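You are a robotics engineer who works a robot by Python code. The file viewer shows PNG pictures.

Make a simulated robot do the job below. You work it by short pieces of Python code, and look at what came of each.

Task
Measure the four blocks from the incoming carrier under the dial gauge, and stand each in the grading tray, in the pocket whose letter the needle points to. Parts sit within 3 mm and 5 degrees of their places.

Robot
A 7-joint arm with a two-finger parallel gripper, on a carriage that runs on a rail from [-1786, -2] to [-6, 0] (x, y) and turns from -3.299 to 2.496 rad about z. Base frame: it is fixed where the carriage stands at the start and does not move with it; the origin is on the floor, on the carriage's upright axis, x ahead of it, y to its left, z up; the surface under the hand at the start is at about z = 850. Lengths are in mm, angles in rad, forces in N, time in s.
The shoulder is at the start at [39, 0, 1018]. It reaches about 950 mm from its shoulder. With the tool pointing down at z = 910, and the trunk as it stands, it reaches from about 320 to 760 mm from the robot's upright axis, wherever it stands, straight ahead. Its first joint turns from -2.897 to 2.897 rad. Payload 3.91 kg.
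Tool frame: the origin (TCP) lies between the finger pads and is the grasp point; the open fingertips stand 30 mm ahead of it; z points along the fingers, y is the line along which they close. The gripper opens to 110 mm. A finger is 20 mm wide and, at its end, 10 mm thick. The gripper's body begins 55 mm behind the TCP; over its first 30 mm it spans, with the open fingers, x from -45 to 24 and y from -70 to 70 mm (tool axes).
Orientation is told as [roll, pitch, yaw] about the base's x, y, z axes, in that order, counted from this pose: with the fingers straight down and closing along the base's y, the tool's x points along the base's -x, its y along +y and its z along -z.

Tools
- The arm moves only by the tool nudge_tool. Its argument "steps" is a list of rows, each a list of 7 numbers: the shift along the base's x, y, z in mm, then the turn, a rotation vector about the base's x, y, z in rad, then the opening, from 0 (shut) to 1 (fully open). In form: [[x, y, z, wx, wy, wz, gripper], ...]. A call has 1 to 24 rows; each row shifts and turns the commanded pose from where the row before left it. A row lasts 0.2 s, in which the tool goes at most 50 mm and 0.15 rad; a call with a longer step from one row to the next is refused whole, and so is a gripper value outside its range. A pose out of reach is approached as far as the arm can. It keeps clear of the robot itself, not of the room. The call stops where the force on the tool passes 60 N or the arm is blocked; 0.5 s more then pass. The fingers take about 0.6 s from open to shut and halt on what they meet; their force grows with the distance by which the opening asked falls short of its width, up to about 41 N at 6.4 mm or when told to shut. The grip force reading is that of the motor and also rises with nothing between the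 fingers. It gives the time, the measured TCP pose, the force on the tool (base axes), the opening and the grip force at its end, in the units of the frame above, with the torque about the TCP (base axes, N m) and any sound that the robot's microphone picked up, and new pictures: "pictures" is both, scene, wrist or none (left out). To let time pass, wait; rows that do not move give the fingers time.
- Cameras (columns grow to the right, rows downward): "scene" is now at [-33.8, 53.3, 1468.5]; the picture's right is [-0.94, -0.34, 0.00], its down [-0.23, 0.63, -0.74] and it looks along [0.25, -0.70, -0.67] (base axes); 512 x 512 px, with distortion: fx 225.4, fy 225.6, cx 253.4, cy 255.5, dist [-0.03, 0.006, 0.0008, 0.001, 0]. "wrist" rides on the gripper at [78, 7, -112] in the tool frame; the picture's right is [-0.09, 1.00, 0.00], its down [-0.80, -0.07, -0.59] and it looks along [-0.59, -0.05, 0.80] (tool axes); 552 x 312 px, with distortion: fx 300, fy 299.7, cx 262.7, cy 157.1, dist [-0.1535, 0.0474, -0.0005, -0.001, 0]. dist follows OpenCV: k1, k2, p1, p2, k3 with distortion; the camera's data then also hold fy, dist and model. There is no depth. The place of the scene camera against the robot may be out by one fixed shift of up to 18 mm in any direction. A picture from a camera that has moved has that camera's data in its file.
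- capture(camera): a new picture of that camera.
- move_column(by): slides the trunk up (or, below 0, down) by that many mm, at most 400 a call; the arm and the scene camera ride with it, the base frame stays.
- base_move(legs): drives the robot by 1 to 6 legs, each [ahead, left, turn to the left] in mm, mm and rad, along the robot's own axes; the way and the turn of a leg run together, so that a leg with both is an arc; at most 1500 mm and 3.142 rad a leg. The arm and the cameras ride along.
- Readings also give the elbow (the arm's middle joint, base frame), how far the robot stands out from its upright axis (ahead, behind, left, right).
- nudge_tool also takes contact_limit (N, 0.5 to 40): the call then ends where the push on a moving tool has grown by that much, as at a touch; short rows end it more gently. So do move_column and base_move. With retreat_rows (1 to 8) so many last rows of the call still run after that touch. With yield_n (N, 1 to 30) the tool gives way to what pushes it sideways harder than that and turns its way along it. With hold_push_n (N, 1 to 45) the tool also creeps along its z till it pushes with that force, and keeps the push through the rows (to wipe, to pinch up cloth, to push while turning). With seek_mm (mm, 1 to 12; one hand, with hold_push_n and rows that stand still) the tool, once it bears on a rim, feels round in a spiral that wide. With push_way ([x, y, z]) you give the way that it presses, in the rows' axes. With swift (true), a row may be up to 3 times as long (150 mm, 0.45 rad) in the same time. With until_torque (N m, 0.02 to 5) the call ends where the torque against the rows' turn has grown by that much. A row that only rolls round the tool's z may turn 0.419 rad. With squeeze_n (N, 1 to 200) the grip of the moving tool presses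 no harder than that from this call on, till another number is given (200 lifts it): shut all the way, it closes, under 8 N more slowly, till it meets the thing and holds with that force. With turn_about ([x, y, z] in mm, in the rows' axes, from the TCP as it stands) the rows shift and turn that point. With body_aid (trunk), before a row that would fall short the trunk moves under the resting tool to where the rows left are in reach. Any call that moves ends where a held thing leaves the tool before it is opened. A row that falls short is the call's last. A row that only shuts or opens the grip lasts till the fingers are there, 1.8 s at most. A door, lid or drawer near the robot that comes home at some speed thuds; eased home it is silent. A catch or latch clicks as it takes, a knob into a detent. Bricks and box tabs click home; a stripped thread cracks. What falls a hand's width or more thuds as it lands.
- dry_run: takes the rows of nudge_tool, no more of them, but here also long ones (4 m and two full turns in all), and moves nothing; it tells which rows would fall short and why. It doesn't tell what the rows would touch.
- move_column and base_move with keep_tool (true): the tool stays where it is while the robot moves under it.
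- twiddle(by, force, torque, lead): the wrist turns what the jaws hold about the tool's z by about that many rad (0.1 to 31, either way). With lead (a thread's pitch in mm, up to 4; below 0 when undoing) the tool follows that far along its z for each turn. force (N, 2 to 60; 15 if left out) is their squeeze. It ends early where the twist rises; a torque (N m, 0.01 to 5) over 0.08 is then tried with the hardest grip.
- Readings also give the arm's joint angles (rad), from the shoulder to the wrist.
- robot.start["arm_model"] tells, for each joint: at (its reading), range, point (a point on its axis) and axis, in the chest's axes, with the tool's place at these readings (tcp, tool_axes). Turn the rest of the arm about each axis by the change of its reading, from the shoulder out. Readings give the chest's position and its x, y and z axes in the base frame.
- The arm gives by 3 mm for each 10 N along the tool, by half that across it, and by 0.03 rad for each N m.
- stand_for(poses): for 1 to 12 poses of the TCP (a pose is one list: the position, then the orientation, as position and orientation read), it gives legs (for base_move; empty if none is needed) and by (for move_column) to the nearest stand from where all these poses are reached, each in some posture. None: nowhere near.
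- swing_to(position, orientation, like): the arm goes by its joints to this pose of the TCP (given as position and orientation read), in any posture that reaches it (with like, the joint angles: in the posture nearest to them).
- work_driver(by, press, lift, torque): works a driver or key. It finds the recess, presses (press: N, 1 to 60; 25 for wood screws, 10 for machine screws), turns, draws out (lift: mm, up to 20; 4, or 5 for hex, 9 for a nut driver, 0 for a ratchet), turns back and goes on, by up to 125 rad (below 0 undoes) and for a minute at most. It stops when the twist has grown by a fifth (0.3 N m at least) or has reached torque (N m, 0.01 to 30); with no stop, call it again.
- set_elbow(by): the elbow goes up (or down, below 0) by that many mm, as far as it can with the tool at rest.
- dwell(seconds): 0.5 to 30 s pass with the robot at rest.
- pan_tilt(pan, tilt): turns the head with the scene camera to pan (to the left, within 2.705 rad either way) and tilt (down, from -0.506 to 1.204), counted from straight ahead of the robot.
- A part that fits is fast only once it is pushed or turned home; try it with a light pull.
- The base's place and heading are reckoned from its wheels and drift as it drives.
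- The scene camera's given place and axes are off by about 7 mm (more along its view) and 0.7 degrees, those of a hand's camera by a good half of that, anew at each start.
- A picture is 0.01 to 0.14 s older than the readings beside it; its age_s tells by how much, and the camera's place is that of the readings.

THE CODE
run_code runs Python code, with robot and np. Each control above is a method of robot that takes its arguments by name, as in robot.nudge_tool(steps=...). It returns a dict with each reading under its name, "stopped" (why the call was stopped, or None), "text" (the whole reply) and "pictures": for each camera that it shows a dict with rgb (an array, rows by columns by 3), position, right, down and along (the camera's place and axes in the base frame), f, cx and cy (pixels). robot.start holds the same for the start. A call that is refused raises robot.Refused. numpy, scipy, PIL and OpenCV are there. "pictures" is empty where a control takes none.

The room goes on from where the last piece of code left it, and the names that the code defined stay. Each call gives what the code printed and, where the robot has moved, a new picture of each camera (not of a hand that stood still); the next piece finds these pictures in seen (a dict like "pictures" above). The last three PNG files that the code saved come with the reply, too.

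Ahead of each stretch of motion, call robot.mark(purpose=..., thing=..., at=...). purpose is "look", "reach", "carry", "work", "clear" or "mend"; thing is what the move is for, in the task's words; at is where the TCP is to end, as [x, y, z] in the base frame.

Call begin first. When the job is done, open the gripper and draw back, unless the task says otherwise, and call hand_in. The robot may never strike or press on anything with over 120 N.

Request:
begin()

```text
The code runs in /workdir/runs/start0.
t: 0.0
position: [-100.7, -401.9, 1178.8]
orientation: [0.0, 0.0, 0.0]
force: [-0.4, 0.6, 0.4]
ft_torque: [0.0, -0.03, 0.01]
gripper_width: 109.8
gripper_force: 0.0
joint angles: [1.752, 0.068, -0.164, 1.639, 0.01, 1.436, -1.916]
elbow: [21.9, -59.1, 1392.2]
trunk travel left (down, up): [-463.0, 127.0]
robot x, y, heading: [-1.9, 2.7, -0.005]
stands out: [209.0, 1995.0, 220.0, 472.0]
chest position: [-0.8, 0.2, 1017.4]
chest axes: [[1.0, 0.0, 0.0], [0.0, 1.0, 0.0], [0.0, 0.0, 1.0]]
head pan, tilt: [-1.225, 0.738]
at 0 s; pictures: scene, wrist
```

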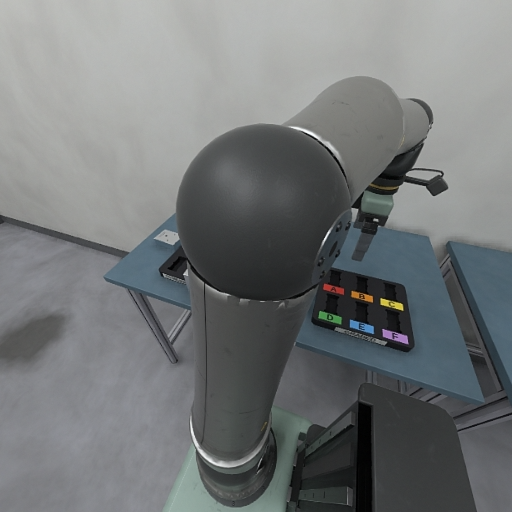

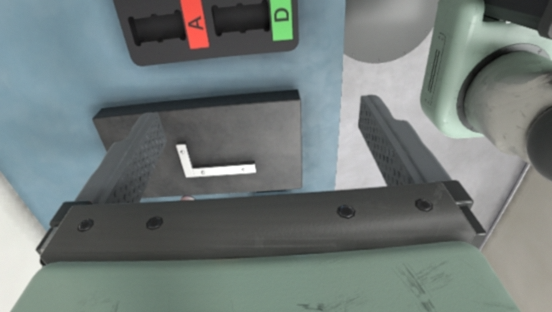

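```python
import cv2, json
from PIL import Image
s=robot.start
for k,v in s.items():
    if k not in('pictures','text'): print(k,v)
for k,p in s['pictures'].items():
    print(k,{a:b for a,b in p.items() if a!='rgb'})
def save(p,name,scale=2,crop=None):
    im=p['rgb'] if isinstance(p,dict) else p
    im=np.asarray(im).astype(np.uint8)
    if crop: im=im[crop[1]:crop[3],crop[0]:crop[2]]
    im=cv2.resize(im,None,fx=scale,fy=scale,interpolation=cv2.INTER_CUBIC)
    Image.fromarray(im).save(name)
save(s['pictures']['scene'],'a.png',3,(90,150,512,420))
save(s['pictures']['wrist'],'b.png',2.5)
```

```text
stopped None
t 0.0
position [-100.7, -401.9, 1178.8]
orientation [0.0, 0.0, 0.0]
force [-0.4, 0.6, 0.4]
ft_torque [0.0, -0.03, 0.01]
gripper_width 109.8
gripper_force 0.0
joint angles [1.752, 0.068, -0.164, 1.639, 0.01, 1.436, -1.916]
elbow [21.9, -59.1, 1392.2]
trunk travel left (down, up) [-463.0, 127.0]
robot x, y, heading [-1.9, 2.7, -0.005]
stands out [209.0, 1995.0, 220.0, 472.0]
chest position [-0.8, 0.2, 1017.4]
chest axes [[1.0, 0.0, 0.0], [0.0, 1.0, 0.0], [0.0, 0.0, 1.0]]
head pan, tilt [-1.225, 0.738]
arm_model {'at': [1.75144, 0.06824, -0.16319, 1.63817, 0.01117, 1.43588, -1.91602], 'range': [[-2.86234, 2.86234], [-1.46608, 2.05949], [-2.56563, 2.56563], [0.03491, 2.56563], [-2.86234, 2.86234], [-2.00713, 2.00713], [-3.00197, 3.00197]], 'point': [[40.0, 0.0, -160.0], [40.0, 0.0, 0.0], [38.6, -7.7, 113.7], [22.6, -61.0, 376.6], [-17.3, -173.4, 398.5], [-99.4, -401.6, 365.6], [-99.4, -401.6, 295.6]], 'axis': [[0.0, 0.0, -1.0], [0.9837, -0.1797, 0.0], [-0.0123, -0.0671, 0.9977], [0.9415, -0.3368, -0.0111], [-0.3352, -0.9325, -0.1344], [0.941, -0.3383, 0.0001], [0.0, -0.0001, -1.0]], 'slides': [False, False, False, False, False, False, False], 'tcp': [-99.4, -401.7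, 160.6], 'tool_axes': [[-1.0, -0.0001, 0.0], [-0.0001, 1.0, -0.0001], [0.0, -0.0001, -1.0]]}
scene {'position': array([ -33.8,   53.3, 1468.5]), 'right': array([-0.941 , -0.3385,  0.    ]), 'down': array([-0.2278,  0.6332, -0.7397]), 'along': array([ 0.2504, -0.6961, -0.6729]), 'f': 225.4, 'cx': 253.4, 'cy': 255.5, 'fy': 225.6, 'dist': array([-0.03  ,  0.006 ,  0.0008,  0.001 ,  0.    ]), 'model': 'radial', 'age_s': 0.028}
wrist {'position': array([-178.9, -395.8, 1291. ]), 'right': array([8.980e-02, 9.959e-01, 5.000e-04]), 'down': array([ 0.8022, -0.0728,  0.5926]), 'along': array([ 0.5903, -0.0528, -0.8055]), 'f': 300.0, 'cx': 262.7, 'cy': 157.1, 'fy': 299.7, 'dist': array([-0.1535,  0.0474, -0.0005, -0.001 ,  0.    ]), 'model': 'radial', 'age_s': 0.038}
at 0 s; pictures: a.png, b.png
```

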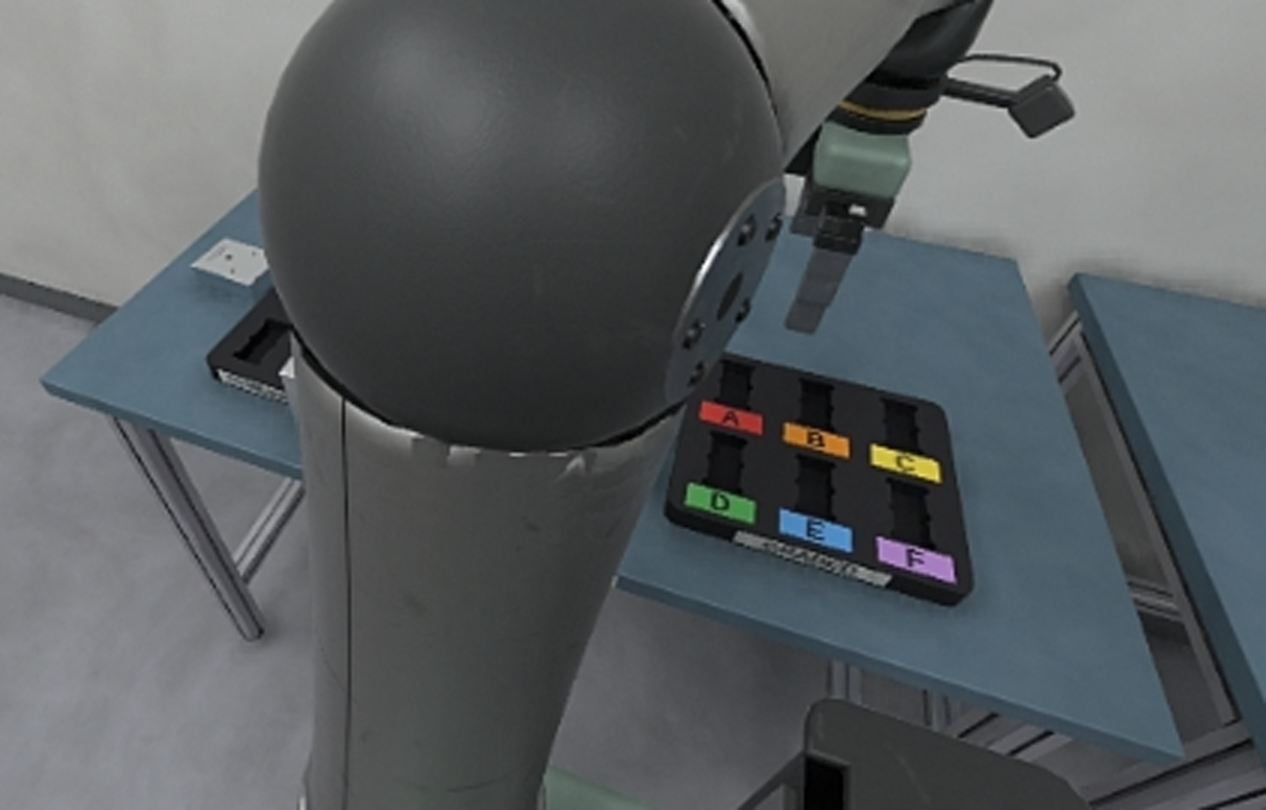

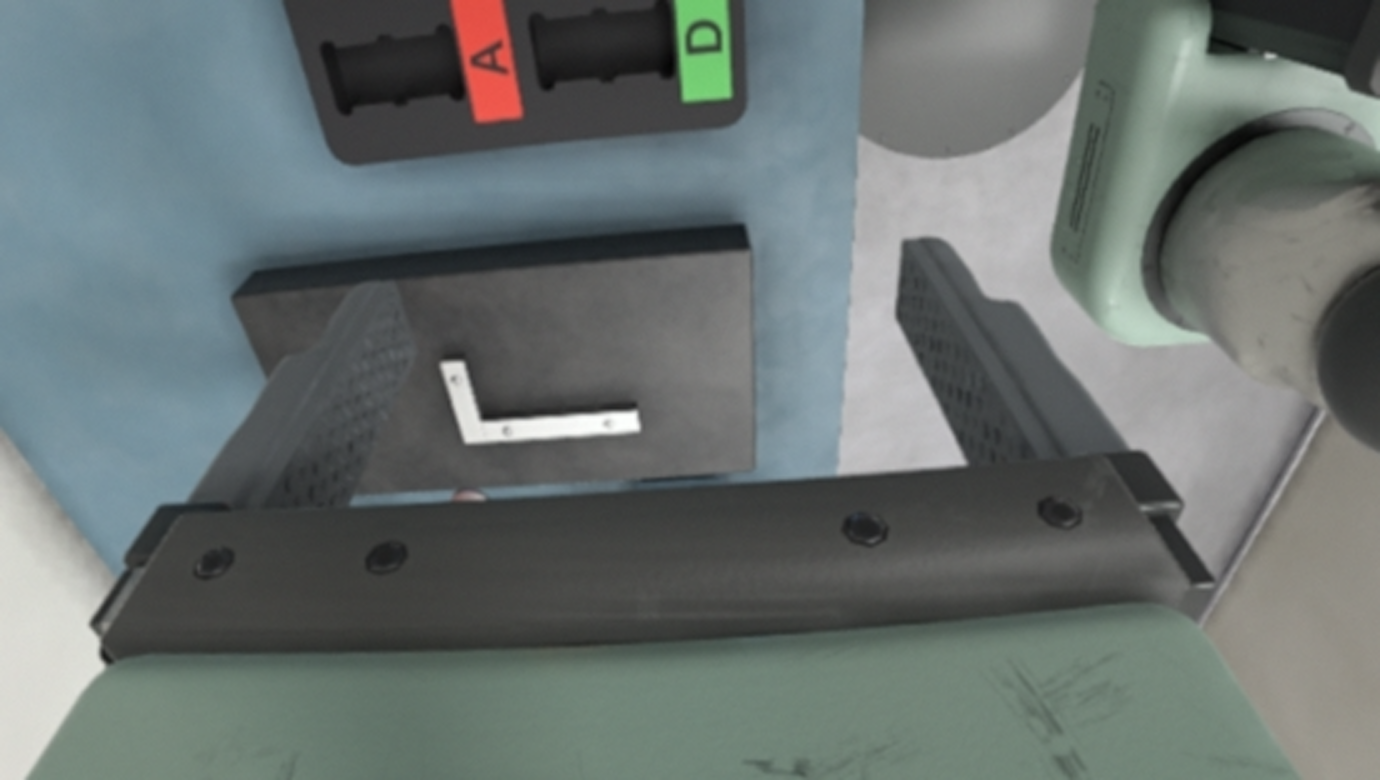

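```python
def ray(p,uv):
    K=np.array([[p['f'],0,p['cx']],[0,p['fy'],p['cy']],[0,0,1]])
    n=cv2.undistortPointsIter(np.array(uv,float).reshape(-1,1,2),K,np.array(p['dist'],float),None,None,(3,100,1e-10)).reshape(-1,2)
    d=n[:,:1]*np.array(p['right'])+n[:,1:]*np.array(p['down'])+np.array(p['along'])
    return d/np.linalg.norm(d,axis=1,keepdims=True)
def onz(p,uv,z):
    d=ray(p,uv);o=np.array(p['position'])
    return o+d*((z-o[2])/d[:,2:3])
def proj(p,X):
    X=np.array(X,float).reshape(-1,3)-np.array(p['position'])
    C=X@np.array([p['right'],p['down'],p['along']]).T
    K=np.array([[p['f'],0,p['cx']],[0,p['fy'],p['cy']],[0,0,1]])
    return cv2.projectPoints(C,np.zeros(3),np.zeros(3),K,np.array(p['dist'],float))[0].reshape(-1,2)
def tri(obs):
    A=np.zeros((3,3));b=np.zeros(3)
    for p,uv in obs:
        d=ray(p,uv)[0];M=np.eye(3)-np.outer(d,d);A+=M;b+=M@np.array(p['position'])
    X=np.linalg.solve(A,b)
    return X,[np.round(proj(p,X)[0]-np.array(uv),1) for p,uv in obs]
np.set_printoptions(precision=3,suppress=True)
S0=s['pictures']['scene'];W0=s['pictures']['wrist']
f=lambda u,v:(90+u/3-.33,150+v/3-.33)
g=lambda u,v:(u/2.5-.3,v/2.5-.3)
print('A',tri([(S0,f(731,417)),(W0,g(489,58))]))
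print('D',tri([(S0,f(720,501)),(W0,g(703,37))]))
print('table',onz(S0,[f(42,380),f(1182,752),f(1017,261)],850))
print('carrier',onz(S0,[f(208,360),f(262,340),f(230,260),f(290,370)],875))
print('tray',onz(S0,[f(731,417),f(816,440),f(905,463),f(720,501),f(816,530),f(915,558)],880))
print('plate',onz(W0,[g(234,298),g(750,251),g(755,468)],880))
print('plate bottom',onz(W0,[g(254,272),g(745,225)],850))
print('L',onz(W0,[g(441,362),g(465,443),g(640,431),g(470,495)],890))
```

```text
A (array([-113.913, -484.444,  892.737]), [array([-1.9, -1.7]), array([ 1.9, -6.2])])
D (array([-113.281, -375.559,  887.507]), [array([-2.5, -2. ]), array([ 2.3, -6.8])])
table [[ 686.022 -287.563  850.   ]
 [-507.019 -284.396  850.   ]
 [-513.    -978.258  850.   ]]
carrier [[ 488.056 -370.258  875.   ]
 [ 445.372 -422.989  875.   ]
 [ 584.914 -549.072  875.   ]
 [ 383.58  -390.172  875.   ]]
tray [[-122.524 -490.965  880.   ]
 [-212.847 -489.243  880.   ]
 [-302.425 -489.017  880.   ]
 [-122.137 -376.673  880.   ]
 [-213.511 -374.798  880.   ]
 [-302.204 -374.979  880.   ]]
plate [[  20.612 -690.193  880.   ]
 [  21.315 -357.779  880.   ]
 [ 196.81  -357.244  880.   ]]
plate bottom [[  17.382 -688.605  850.   ]
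 [  17.533 -357.732  850.   ]]
L [[  76.873 -560.239  890.   ]
 [ 145.961 -561.145  890.   ]
 [ 145.882 -436.989  890.   ]
 [ 196.228 -570.021  890.   ]]
at 0 s; pictures: none, as the robot has not moved
```

```python
from scipy.spatial.transform import Rotation as Rot, Slerp
R0=np.diag([-1.,1,-1])
def RO(o): return Rot.from_euler('xyz',o)
last=dict(s); grip=1.0
def show(r):
    print({k:r[k] for k in ('stopped','t','position','orientation','force','ft_torque','gripper_width','gripper_force','joint angles','elbow') if k in r})
    for k in r:
        if 'sound' in k or 'heard' in k: print(k,r[k])
def plan(wps,v=40,w=0.13,g=None,start=None):
    # wps: list of (pos, rpy[, grip]); a flowing path through them
    st=start or last
    P=[np.array(st['position'],float)];Rs=[RO(st['orientation'])];G=[grip]
    for wp in wps:
        P.append(np.array(wp[0],float));Rs.append(RO(wp[1]));G.append(wp[2] if len(wp)>2 else G[-1])
    rows=[]
    for i in range(1,len(P)):
        d=P[i]-P[i-1];rv=(Rs[i]*Rs[i-1].inv()).as_rotvec()
        n=max(1,int(np.ceil(max(np.linalg.norm(d)/v,np.linalg.norm(rv)/w))))
        for j in range(n):
            rows.append([*map(float,d/n),*map(float,rv/n),float(G[i-1]+(G[i]-G[i-1])*(j+1)/n)])
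    return rows
def run(rows,**kw):
    global last,grip
    r=robot.nudge_tool(steps=rows,**kw); last=r; grip=rows[-1][6]; show(r); return r
Y=-np.pi/2
rows=plan([((130,-345,1179),(0,0,Y))])
print(len(rows),robot.dry_run(steps=rows)['text'])
robot.mark(purpose='reach',thing='blocks in the incoming carrier',at=[130,-345,1179])
r=run(rows,pictures='both')
S1=r['pictures']['scene'];W1=r['pictures']['wrist']
save(W1,'b.png',2.5)
```

```text
13 every row is in reach
{'stopped': None, 't': 3.2, 'position': [129.4, -344.4, 1179.5], 'orientation': [-0.001, 0.0, -1.572], 'force': [-0.2, -0.7, -0.4], 'ft_torque': [-0.04, 0.01, 0.0], 'gripper_width': 109.8, 'gripper_force': 0.1, 'joint angles': [1.466, -0.115, 0.138, 1.834, 0.016, 1.422, 0.239], 'elbow': [43.0, 7.9, 1397.6]}
at 3 s; pictures: scene, wrist, b.png
```

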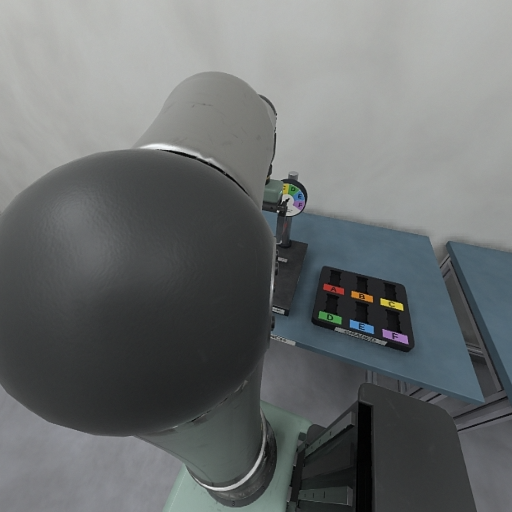

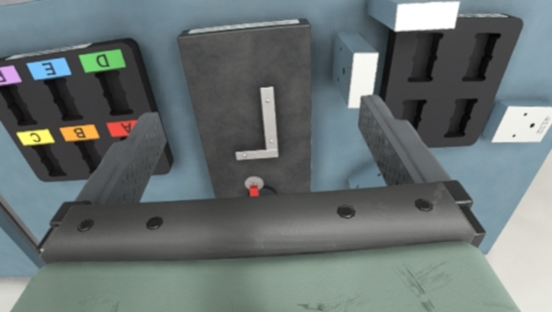

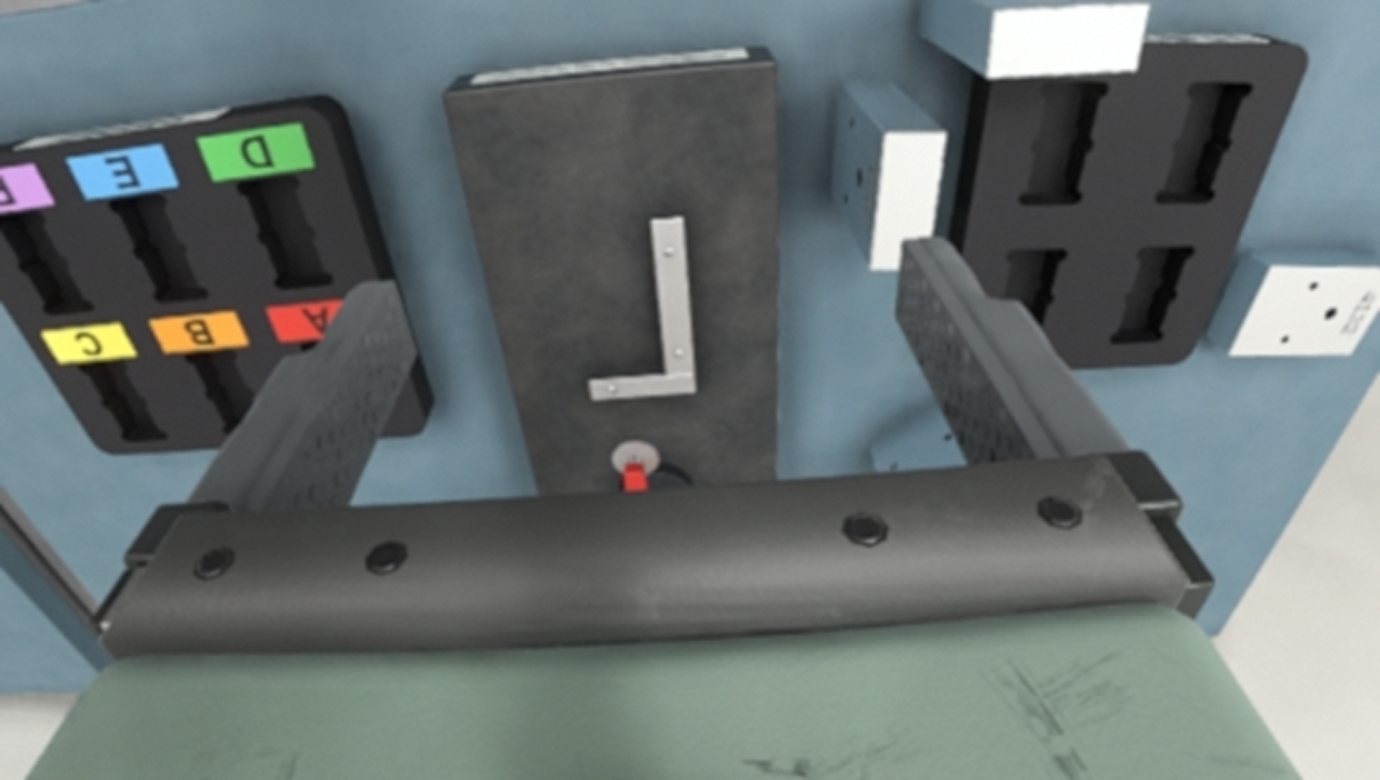

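```python
save(S1,'a.png',6,(240,160,340,360))
save(W1,'b.png',5,(310,0,552,210))
save(W1,'c.png',5,(160,0,330,210))
print({a:b for a,b in W1.items() if a!='rgb'})
print({a:b for a,b in S1.items() if a!='rgb'})
print(r['text'])
```

```text
{'position': array([ 137.3, -266.9, 1289.9]), 'right': array([ 0.996, -0.087, -0.001]), 'down': array([-0.07 , -0.802,  0.594]), 'along': array([-0.052, -0.591, -0.805]), 'f': 300.0, 'cx': 262.7, 'cy': 157.1, 'fy': 299.7, 'dist': array([-0.153,  0.047, -0.001, -0.001,  0.   ]), 'model': 'radial', 'age_s': 0.045}
{'position': array([ -33.8,   53.4, 1468.5]), 'right': array([-0.941, -0.339,  0.   ]), 'down': array([-0.228,  0.633, -0.74 ]), 'along': array([ 0.25 , -0.696, -0.673]), 'f': 225.4, 'cx': 253.4, 'cy': 255.5, 'fy': 225.6, 'dist': array([-0.03 ,  0.006,  0.001,  0.001,  0.   ]), 'model': 'radial', 'age_s': 0.036}
t: 3.2
position: [129.4, -344.4, 1179.5]
orientation: [-0.001, 0.0, -1.572]
force: [-0.2, -0.7, -0.4]
ft_torque: [-0.04, 0.01, 0.0]
gripper_width: 109.8
gripper_force: 0.1
joint angles: [1.466, -0.115, 0.138, 1.834, 0.016, 1.422, 0.239]
elbow: [43.0, 7.9, 1397.6]
joints allow a turn about the tool's z of: [2.793, -3.316]
trunk travel left (down, up): [-463.0, 127.0]
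robot x, y, heading: [-1.9, 2.7, -0.005]
stands out: [209.0, 1995.0, 220.0, 391.0]
chest position: [-0.8, 0.2, 1017.4]
chest axes: [[1.0, 0.0, 0.0], [0.0, 1.0, 0.0], [0.0, 0.0, 1.0]]
head pan, tilt: [-1.225, 0.738]
at 3 s; pictures: a.png, b.png, c.png
```

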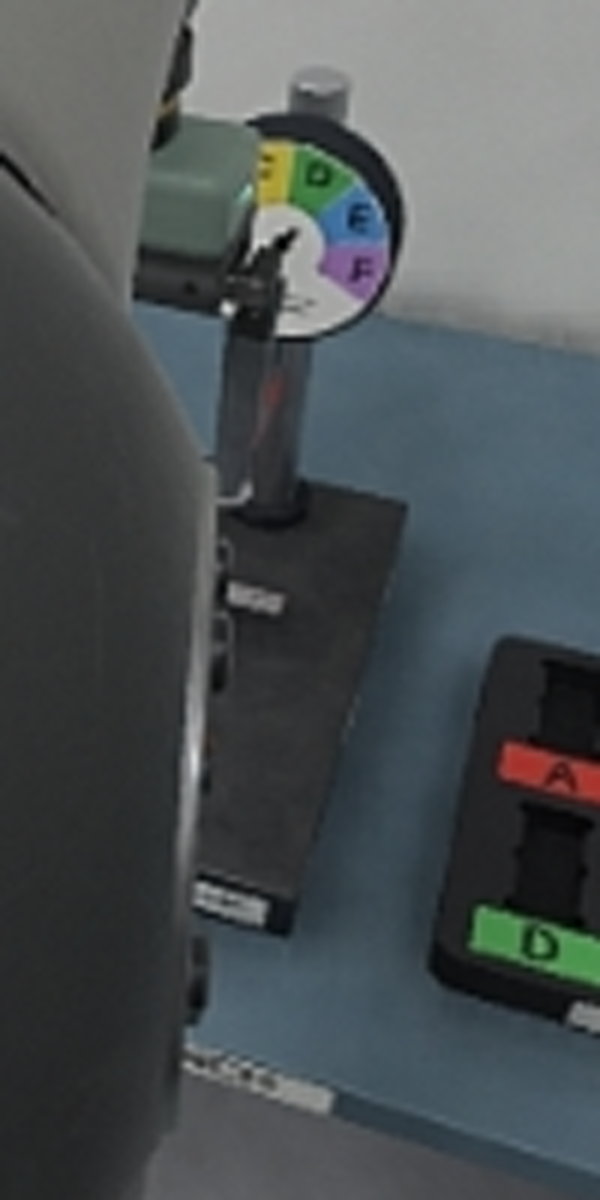

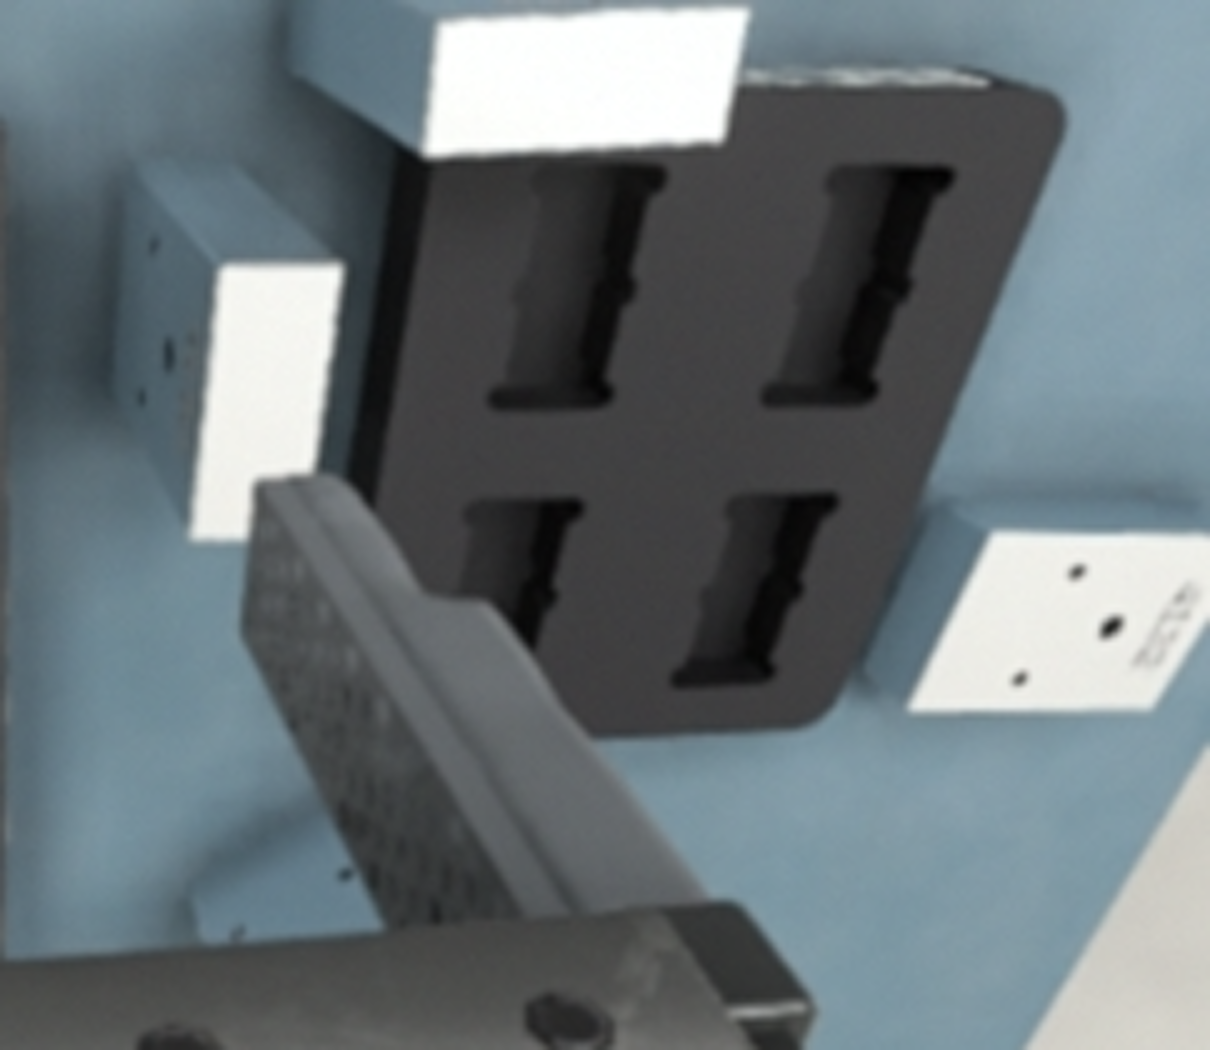

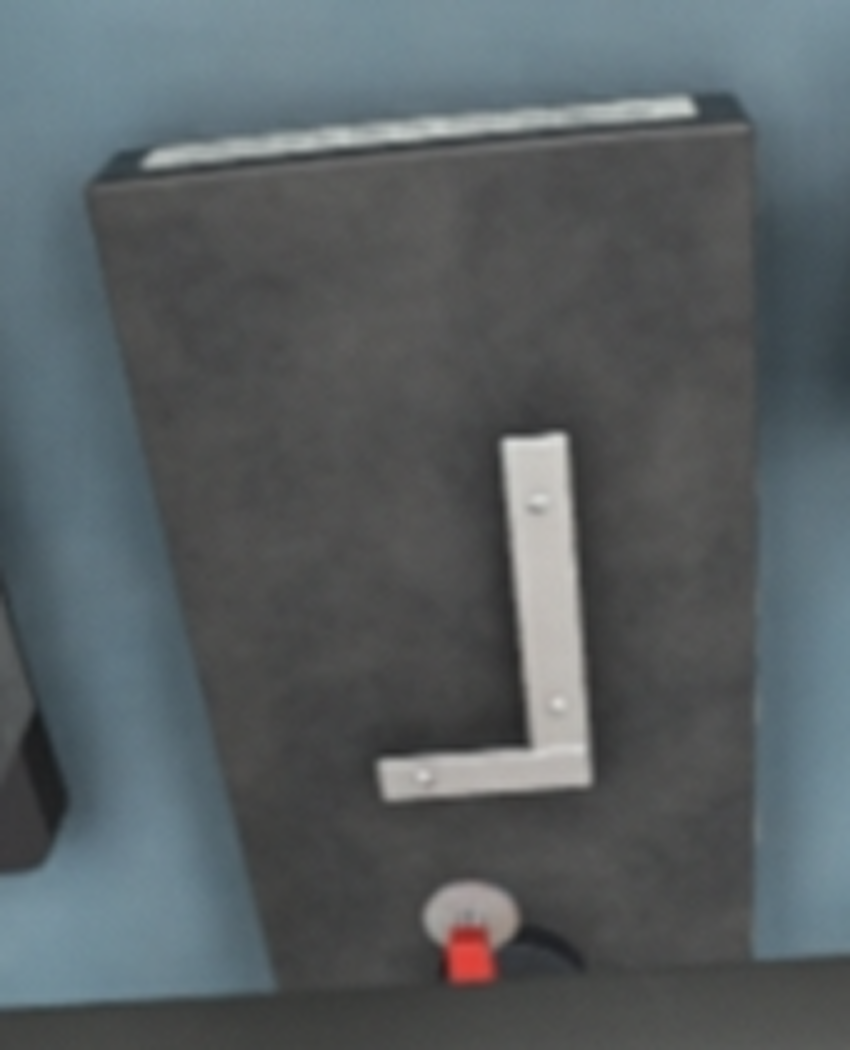

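```python
def cp(x0,y0,sc): return lambda u,v:(x0+(u+.5)/sc-.5,y0+(v+.5)/sc-.5)
b=cp(310,0,5);c=cp(160,0,5);a=cp(240,160,6)
for n,o in {'plate fl':[(W0,g(750,251)),(W1,c(88,187))],'plate fr':[(W0,g(755,468)),(W1,c(752,125))],'plate fl bottom':[(W0,g(745,225)),(W1,c(122,148))],
 'L1':[(W0,g(441,362)),(W1,c(384,801))],'L2':[(W0,g(465,443)),(W1,c(592,784))],'L3':[(W0,g(640,431)),(W1,c(567,433))],
 'probe':[(W0,g(470,505)),(W1,c(471,916))],'D':[(W0,g(703,37)),(W1,g(257,153))],
 'flat':[(S0,f(192,266)),(W1,b(1230,533))],
 }.items(): print(n,tri(o))
for z in (920,930,940):
    print(z,onz(W1,[b(218,265),b(345,263),b(190,541)],z),onz(W1,[b(438,20),b(750,8),b(724,142),b(423,158)],z))
print('bottom',onz(W1,[b(133,160),b(112,400),b(292,72),b(940,492),b(862,660),b(192,893)],850))
print('flat',onz(W1,[b(992,531),b(908,711),b(1152,709)],880))
print('pocket',onz(W1,[b(540,170),b(655,168),b(600,402),b(500,405),b(835,168),b(945,167),b(868,400),b(772,402)],880))
print('carrier',onz(W1,[b(425,170),b(380,490),b(1060,140),b(840,690),b(700,732),b(900,87)],880))
d=ray(S1,[a(285,245),a(320,80),a(285,340),a(230,495)])
for q in d:
    o=S1['position'];print([np.round(o+q*(y-o[1])/q[1]) for y in(-510,-535,-640)])
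```

```text
plate fl (array([  16.557, -357.143,  888.455]), [array([ 1. , -0.5]), array([0.6, 1.1])])
plate fr (array([ 190.972, -357.224,  885.96 ]), [array([ 0.3, -0.2]), array([0.2, 0.5])])
plate fl bottom (array([  17.147, -356.123,  849.335]), [array([ 1. , -0.5]), array([0.6, 1.1])])
L1 (array([  69.181, -554.904,  901.373]), [array([ 0.4, -0.2]), array([0.2, 0.4])])
L2 (array([ 137.016, -555.804,  899.825]), [array([ 0.6, -0.5]), array([0.3, 0.8])])
L3 (array([ 137.322, -434.704,  899.409]), [array([ 0.7, -0.5]), array([0.4, 1. ])])
probe (array([ 103.296, -524.534,  996.325]), [array([ 0.7, -0.6]), array([0.3, 0.9])])
D (array([-103.963, -377.712,  879.266]), [array([ 0.7, -0.3]), array([0.4, 0.5])])
flat (array([ 604.583, -499.749,  891.947]), [array([0.5, 0.6]), array([2.4, 0.8])])
920 [[ 240.303 -386.597  920.   ]
 [ 273.085 -387.77   920.   ]
 [ 238.003 -464.238  920.   ]] [[ 289.753 -329.884  920.   ]
 [ 367.424 -329.126  920.   ]
 [ 368.461 -360.633  920.   ]
 [ 290.114 -362.185  920.   ]]
930 [[ 237.518 -383.361  930.   ]
 [ 269.415 -384.502  930.   ]
 [ 235.281 -458.903  930.   ]] [[ 285.631 -328.181  930.   ]
 [ 361.203 -327.443  930.   ]
 [ 362.212 -358.099  930.   ]
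 [ 285.983 -359.609  930.   ]]
940 [[ 234.733 -380.125  940.   ]
 [ 265.744 -381.234  940.   ]
 [ 232.558 -453.568  940.   ]] [[ 281.51  -326.478  940.   ]
 [ 354.982 -325.761  940.   ]
 [ 355.962 -355.565  940.   ]
 [ 281.852 -357.033  940.   ]]
bottom [[ 233.082 -376.777  850.   ]
 [ 229.117 -450.268  850.   ]
 [ 277.745 -354.405  850.   ]
 [ 525.41  -498.962  850.   ]
 [ 519.251 -567.134  850.   ]
 [ 269.946 -655.615  850.   ]]
flat [[ 523.837 -498.611  880.   ]
 [ 519.776 -569.957  880.   ]
 [ 620.912 -577.029  880.   ]]
pocket [[ 340.736 -376.918  880.   ]
 [ 374.519 -377.371  880.   ]
 [ 372.59  -446.76   880.   ]
 [ 340.781 -446.2    880.   ]
 [ 429.064 -378.866  880.   ]
 [ 462.952 -379.634  880.   ]
 [ 462.087 -449.986  880.   ]
 [ 429.516 -449.259  880.   ]]
carrier [[ 307.629 -375.773  880.   ]
 [ 307.104 -472.106  880.   ]
 [ 495.396 -373.516  880.   ]
 [ 488.976 -558.721  880.   ]
 [ 439.577 -572.62   880.   ]
 [ 441.818 -357.381  880.   ]]
[array([  69., -510., 1161.]), array([  74., -535., 1148.]), array([  93., -640., 1090.])]
[array([  62., -510., 1240.]), array([  67., -535., 1230.]), array([  84., -640., 1188.])]
[array([  64., -510., 1111.]), array([  69., -535., 1095.]), array([  87., -640., 1028.])]
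[array([  84., -510., 1009.]), array([  90., -535.,  988.]), array([ 112., -640.,  903.])]
at 3 s; pictures: none, as the robot has not moved
```

```python
AM=s['arm_model'];q_at=np.array(AM['at']);AP=np.array(AM['point']);AX=np.array(AM['axis']);AX/=np.linalg.norm(AX,axis=1,keepdims=True);QR=np.array(AM['range'])
def fk(q,chest=(-0.8,0.2,1017.4),head=0):
    R=Rot.from_euler('z',head).as_matrix();t=np.array(chest,float);pts=[];axs=[]
    for i in range(7):
        p=R@AP[i]+t;a=R@AX[i];pts.append(p);axs.append(a)
        Q=Rot.from_rotvec(a*(q[i]-q_at[i])).as_matrix();R=Q@R;t=Q@(t-p)+p
    return R@np.array(AM['tcp'])+t,R,np.array(pts),np.array(axs)
def sim(q,rows,chest=(-0.8,0.2,1017.4),head=0):
    q=np.array(q,float);p,R,_,_=fk(q,chest,head);out=[]
    for row in rows:
        for k in range(4):
            p=p+np.array(row[:3])/4;R=Rot.from_rotvec(np.array(row[3:6])/4).as_matrix()@R
            for it in range(3):
                pp,RR,pts,axs=fk(q,chest,head)
                J=np.vstack([np.cross(axs,pp-pts).T/1000,axs.T]);e=np.r_[(p-pp)/1000,Rot.from_matrix(R@RR.T).as_rotvec()]
                q=np.clip(q+J.T@np.linalg.solve(J@J.T+1e-5*np.eye(6),e),QR[:,0],QR[:,1])
        out.append(q.copy())
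    return np.array(out)
print(sim(s['joint angles'],rows)[-1],last['joint angles'])
T=0.75
wps=[((400,-339,1010),(0,-T,-np.pi+1e-3)),((335,-339,935),(0,-T,-np.pi+1e-3)),((335,-339,1060),(0,-T,-np.pi+1e-3)),((100,-420,1060),(0,-T,Y)),((103,-484,975),(0,-T,Y))]
for i in range(1,6):
    q=sim(last['joint angles'],plan(wps[:i]))[-1];print(q,fk(q)[2][3])
print(robot.dry_run(steps=plan(wps,v=200,w=0.5))['text'])
```

```text
[ 1.529 -0.116  0.193  1.833  0.024  1.422  0.232] [1.466, -0.115, 0.138, 1.834, 0.016, 1.422, 0.239]
[ 0.81   0.7    0.344  1.371 -0.544  1.803  2.743] [ 236.108 -188.036 1285.068]
[ 0.891  0.672  0.322  1.658 -0.573  1.55   2.798] [ 214.834 -198.204 1292.428]
[ 0.904  0.512  0.343  1.54  -0.541  1.786  2.661] [ 183.416 -162.65  1331.3  ]
[ 1.256 -0.156 -0.091  2.383 -0.753  0.237  0.894] [  29.204   19.798 1398.671]
[ 1.482  0.168  0.102  2.319 -2.119  0.165  2.251] [  51.939  -99.736 1385.778]
every row is in reach
at 3 s; pictures: scene, wrist
```

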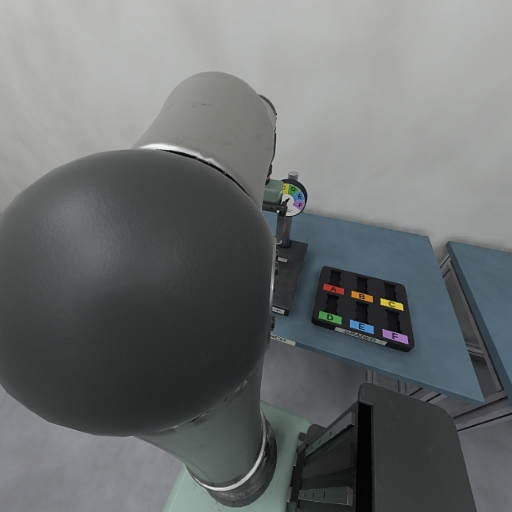

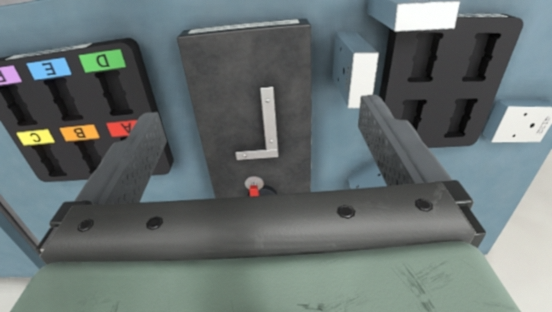

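```python
T=0.70
rows=plan([((415,-339,1030),(0,-T,-np.pi+1e-3),0.7)])
print(len(rows))
robot.mark(purpose='reach',thing='first block',at=[335,-339,935])
h=len(rows)//2
r=run(rows[:h],pictures='both');S2=r['pictures']['scene'];W2=r['pictures']['wrist'];r2=r
r=run(rows[h:],pictures='both');S3=r['pictures']['scene'];W3=r['pictures']['wrist'];r3=r
save(W2,'a.png',2.5);save(W3,'b.png',2.5);save(S3,'c.png',4,(140,140,420,360))
```

```text
13
{'stopped': None, 't': 5.0, 'position': [262.2, -342.4, 1110.6], 'orientation': [-0.155, -0.322, -2.241], 'force': [0.0, -0.5, 0.2], 'ft_torque': [0.01, -0.03, -0.02], 'gripper_width': 94.4, 'gripper_force': 0.1, 'joint angles': [1.227, 0.101, 0.431, 1.836, -0.387, 1.353, 1.583], 'elbow': [76.8, -64.4, 1392.0]}
{'stopped': None, 't': 7.0, 'position': [415.6, -339.2, 1027.8], 'orientation': [0.003, -0.698, -3.142], 'force': [-0.2, 0.3, -0.4], 'ft_torque': [0.01, 0.01, -0.04], 'gripper_width': 76.9, 'gripper_force': 0.1, 'joint angles': [0.829, 0.698, 0.4, 1.311, -0.546, 1.833, 2.745], 'elbow': [235.8, -191.3, 1285.7]}
at 7 s; pictures: scene, wrist, a.png, b.png, c.png
```

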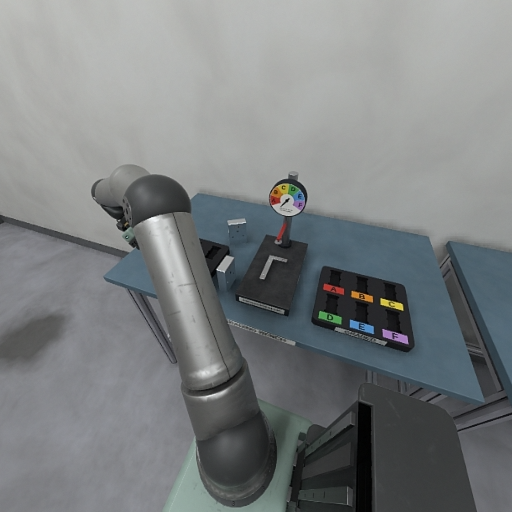

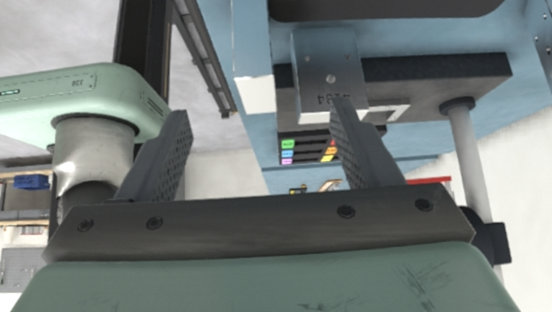

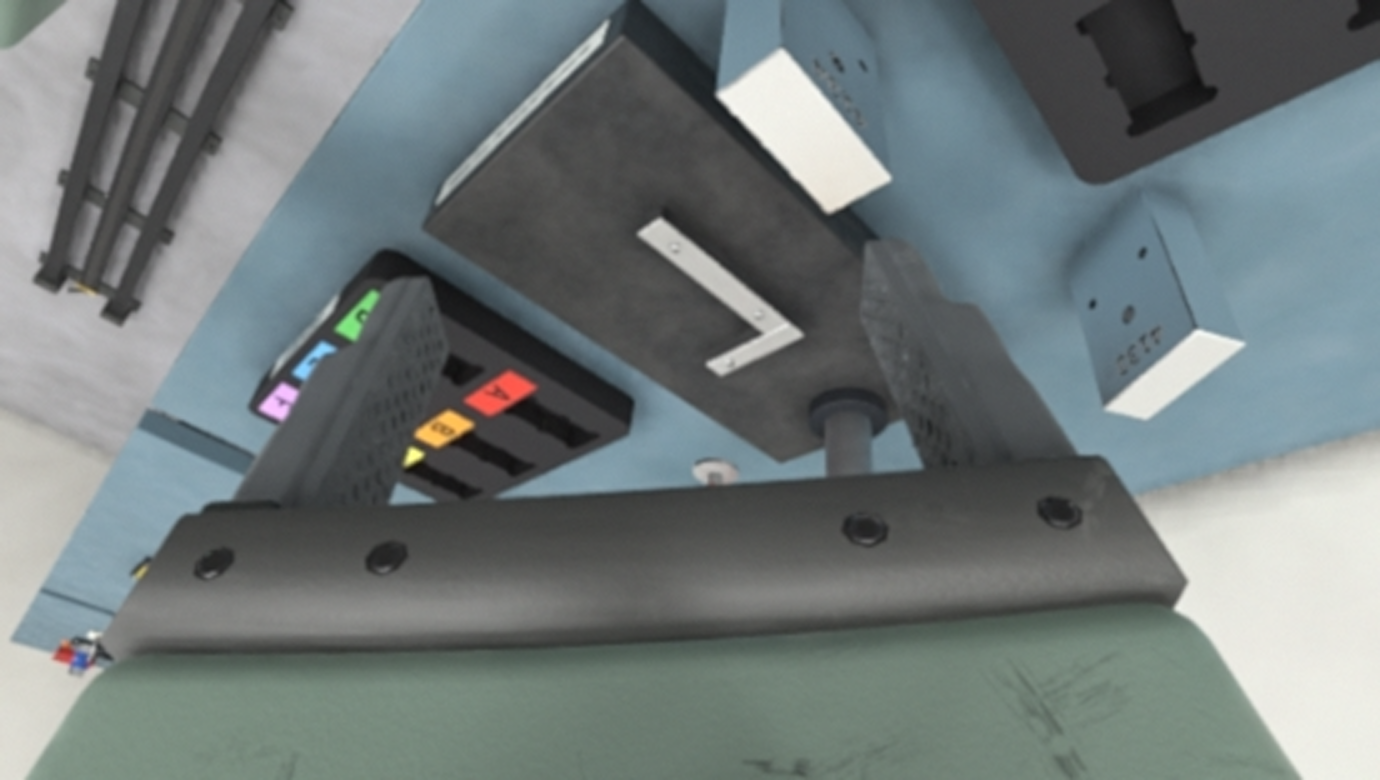

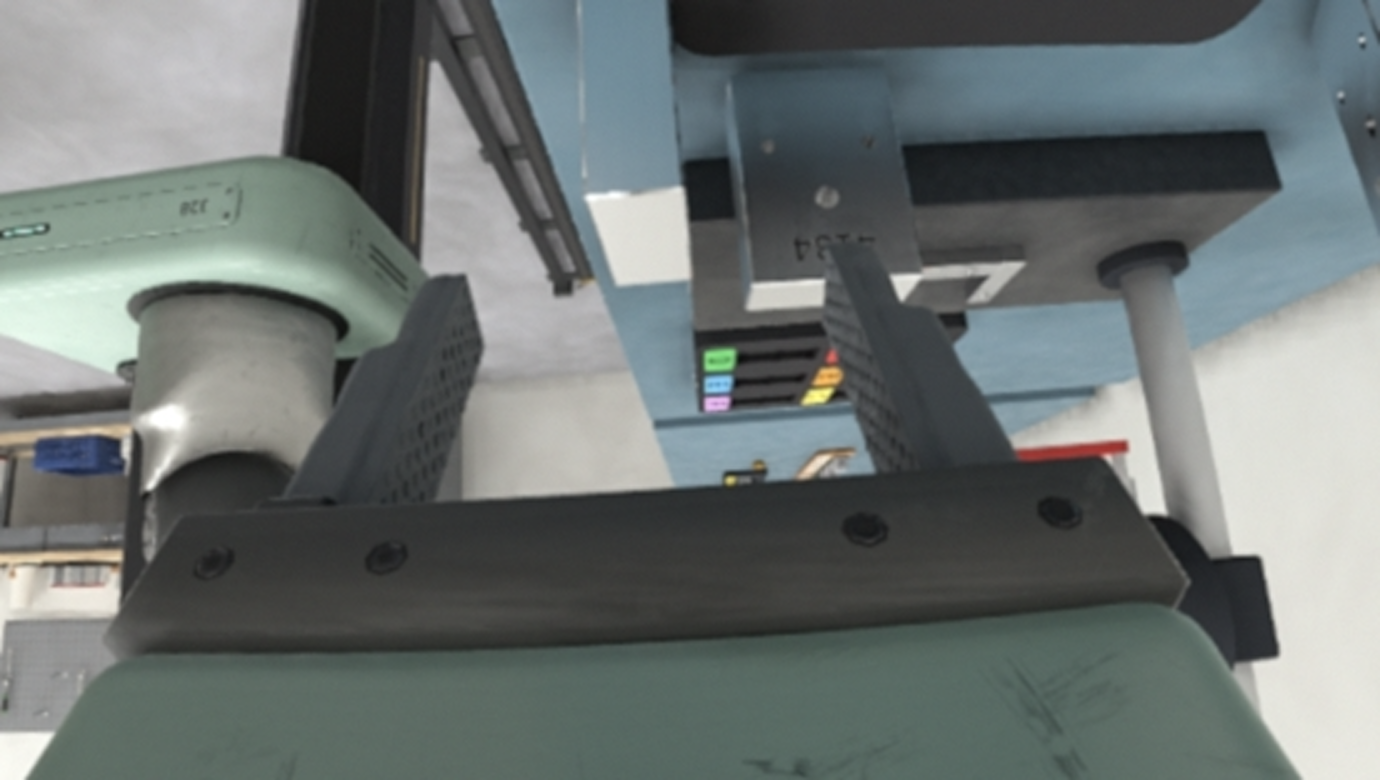

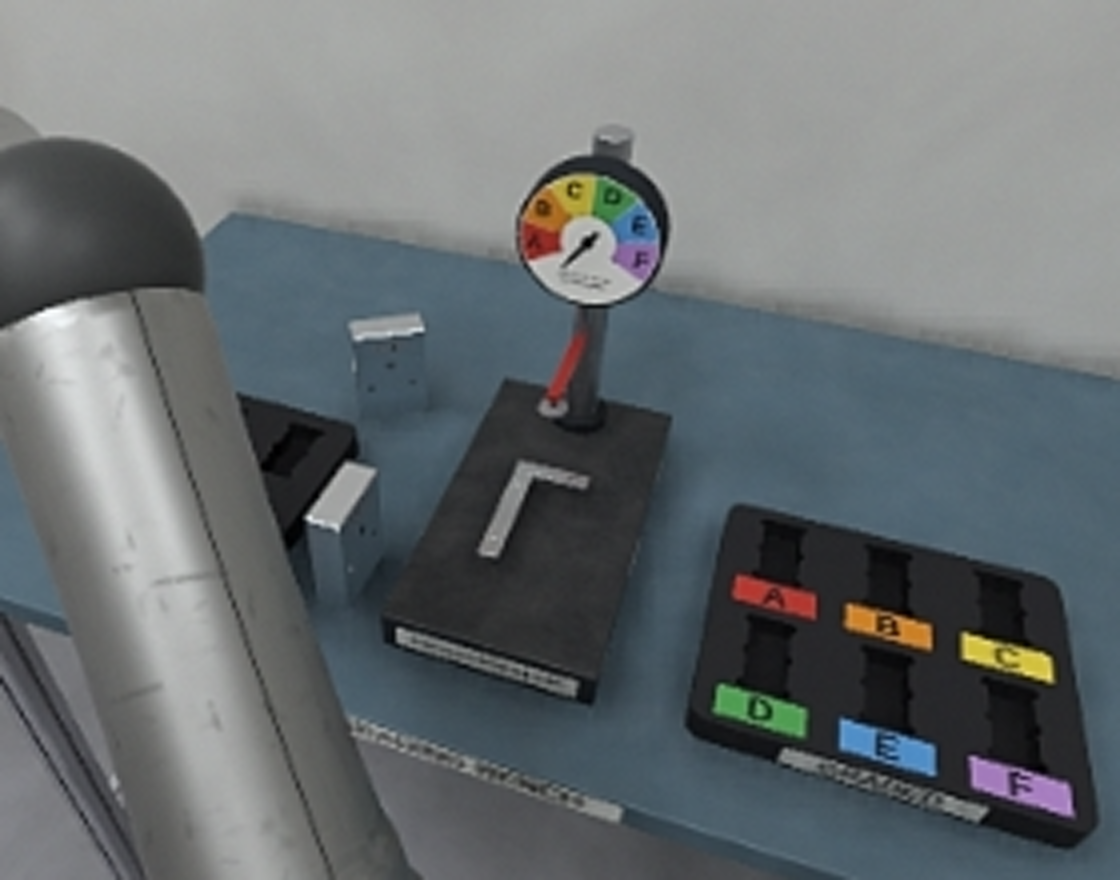

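```python
from scipy.optimize import least_squares
def adj(p,d):
    R=np.array([p['right'],p['down'],p['along']]).T
    R2=R@Rot.from_rotvec(d[3:6]).as_matrix()
    q=dict(p);q['position']=np.array(p['position'])+R@d[:3];q['right'],q['down'],q['along']=R2.T
    return q
OBS={'plate fl':[(W0,g(750,251)),(W1,c(88,187)),(W2,g(423,229))],
'plate fr':[(W0,g(755,468)),(W1,c(752,125)),(W2,g(625,35))],
'plate bl':[(W0,g(234,298)),(W2,g(782,463))],
'plate fl bottom':[(W0,g(745,225)),(W1,c(122,148))],
'L1':[(W0,g(441,362)),(W1,c(384,801)),(W2,g(722,376))],
'L2':[(W0,g(465,443)),(W1,c(592,784)),(W2,g(804,335)),(W3,g(1025,261))],
'L3':[(W0,g(640,431)),(W1,c(567,433)),(W2,g(661,217))],
'L4':[(W0,g(638,409)),(W1,c(501,438)),(W2,g(638,236))],
'scr1':[(W0,g(608,424)),(W1,c(538,501)),(W2,g(675,248))],
'scr2':[(W0,g(508,431)),(W1,c(557,705)),(W2,g(758,315))],
'probe':[(W1,c(471,916)),(W2,g(715,471))],
'b1 fr':[(W1,b(345,263)),(W2,g(782,48)),(W3,g(750,282))],
'b1 fl':[(W1,b(218,265)),(W2,g(717,95)),(W3,g(746,308))],
'b1 bl':[(W1,b(190,541)),(W2,g(829,214))],
'b1 br':[(W2,g(891,177)),(W3,g(921,274))],
'b2 fl':[(W1,b(438,20)),(W3,g(616,286))],
'b2 fr':[(W1,b(750,8)),(W3,g(585,195))],
'b2 br':[(W1,b(724,142)),(W3,g(685,187))],
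'b2 bl':[(W1,b(423,158)),(W3,g(690,280))],
'D':[(W0,g(703,37)),(W1,g(257,153))],
'A':[(W0,g(489,58)),(W2,g(499,393))]}
names=list(OBS)
X0=np.array([tri(OBS[n])[0] for n in names])
def res(x):
    d=x[:6];X=x[6:].reshape(-1,3);e=[]
    for n,P in zip(names,X):
        for p,uv in OBS[n]: e+=list((proj(adj(p,d),P)[0]-uv)/0.4)
    return np.r_[e,d[:3]/4,d[3:]/0.007]
sol=least_squares(res,np.r_[np.zeros(6),X0.ravel()],x_scale=np.r_[1,1,1,.003,.003,.003,np.ones(X0.size)])
DW=sol.x[:6];print(DW*[1,1,1,1000,1000,1000],np.sqrt(np.mean(sol.fun**2))*.4)
C=np.linalg.inv(sol.jac.T@sol.jac);sd=np.sqrt(np.diag(C));print(sd[:6]*[1,1,1,1000,1000,1000])
for i,n in enumerate(names): print(n,sol.x[6+3*i:9+3*i].round(1),sd[6+3*i:9+3*i].round(1))
```

```text
[ 3.088  4.126 -8.251  0.86  -0.505 -1.718] 0.24501230624936304
[1.301 1.621 1.541 2.601 2.848 2.478]
plate fl [  17.4 -355.   893.6] [0.6 0.5 1.3]
plate fr [ 193.7 -355.3  891. ] [0.8 0.5 1.1]
plate bl [  18.  -685.7  892.3] [0.9 1.  1.4]
plate fl bottom [  18.  -354.2  853.5] [0.6 0.6 1.7]
L1 [  71.3 -555.1  905.8] [0.5 0.6 1.3]
L2 [ 139.2 -554.9  905. ] [0.5 0.6 1.2]
L3 [ 139.3 -433.   905.1] [0.5 0.5 1.2]
L4 [ 120.7 -433.2  905.7] [0.5 0.5 1.2]
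scr1 [ 129.9 -453.   906.2] [0.5 0.5 1.2]
scr2 [ 130.1 -522.3  906.7] [0.5 0.6 1.3]
probe [ 105.8 -522.4 1003.4] [0.6 1.  1.4]
b1 fr [ 265.4 -376.6  956.7] [0.8 0.6 1.3]
b1 fl [ 235.5 -376.   956.7] [0.8 0.5 1.2]
b1 bl [ 233.2 -447.2  957.2] [0.6 0.9 1.4]
b1 br [ 263.  -447.5  956.7] [0.9 0.6 1.5]
b2 fl [ 279.9 -322.8  959.5] [1.  0.6 1.3]
b2 fr [ 351.8 -322.   958.2] [1.1 0.8 1.3]
b2 br [ 352.6 -351.8  958.7] [1.  0.8 1.3]
b2 bl [ 280.2 -352.1  959.6] [0.9 0.6 1.3]
D [-104.4 -376.1  883.9] [0.5 0.8 1.8]
A [-105.  -489.5  884.4] [0.6 0.7 1.4]
at 7 s; pictures: none, as the robot has not moved
```

```python
def toolpts(r,P): return np.array(r['position'])+(RO(r['orientation']).as_matrix()@R0@np.array(P,float).T).T
def overlay(p,segs,name,sc=5,crop=None,d=None,gain=1.0,gamma=1.0):
    im=np.asarray(p['rgb']).astype(np.uint8);crop=crop or (0,0,im.shape[1],im.shape[0])
    im=np.clip(255*(im/255.)**gamma*gain,0,255).astype(np.uint8)
    im=cv2.resize(im[crop[1]:crop[3],crop[0]:crop[2]],None,fx=sc,fy=sc,interpolation=cv2.INTER_CUBIC).copy()
    for sg in segs:
        pts,col=sg[:2];pp=adj(p,sg[2] if len(sg)>2 else (DW if d is None else d))
        pts=np.array(pts,float);L=np.vstack([np.linspace(pts[i],pts[i+1],12) for i in range(len(pts)-1)])
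        uv=(proj(pp,L)-crop[:2]+.5)*sc-.5
        cv2.polylines(im,[np.round(np.clip(uv,-2e4,2e4)*16).astype(np.int32)],False,col,1,cv2.LINE_AA,4)
    Image.fromarray(im).save(name)
for nm,(W,rr) in {'a.png':(W0,s),'b.png':(W3,r3)}.items():
    w=rr['gripper_width']/2;sg=[]
    for k in(-1,1):
        P=toolpts(rr,[(10,k*w,-30),(10,k*w,30),(-10,k*w,30),(-10,k*w,-10),(-10,k*w,30),(10,k*w,30),(10,k*(w+10),30)])
        sg+=[(P,(255,0,0),np.zeros(6)),(P,(0,255,0),DW)]
    overlay(W,sg,nm,4,(70,70,470,230),gamma=0.7)
```

```text
at 7 s; pictures: a.png, b.png
```

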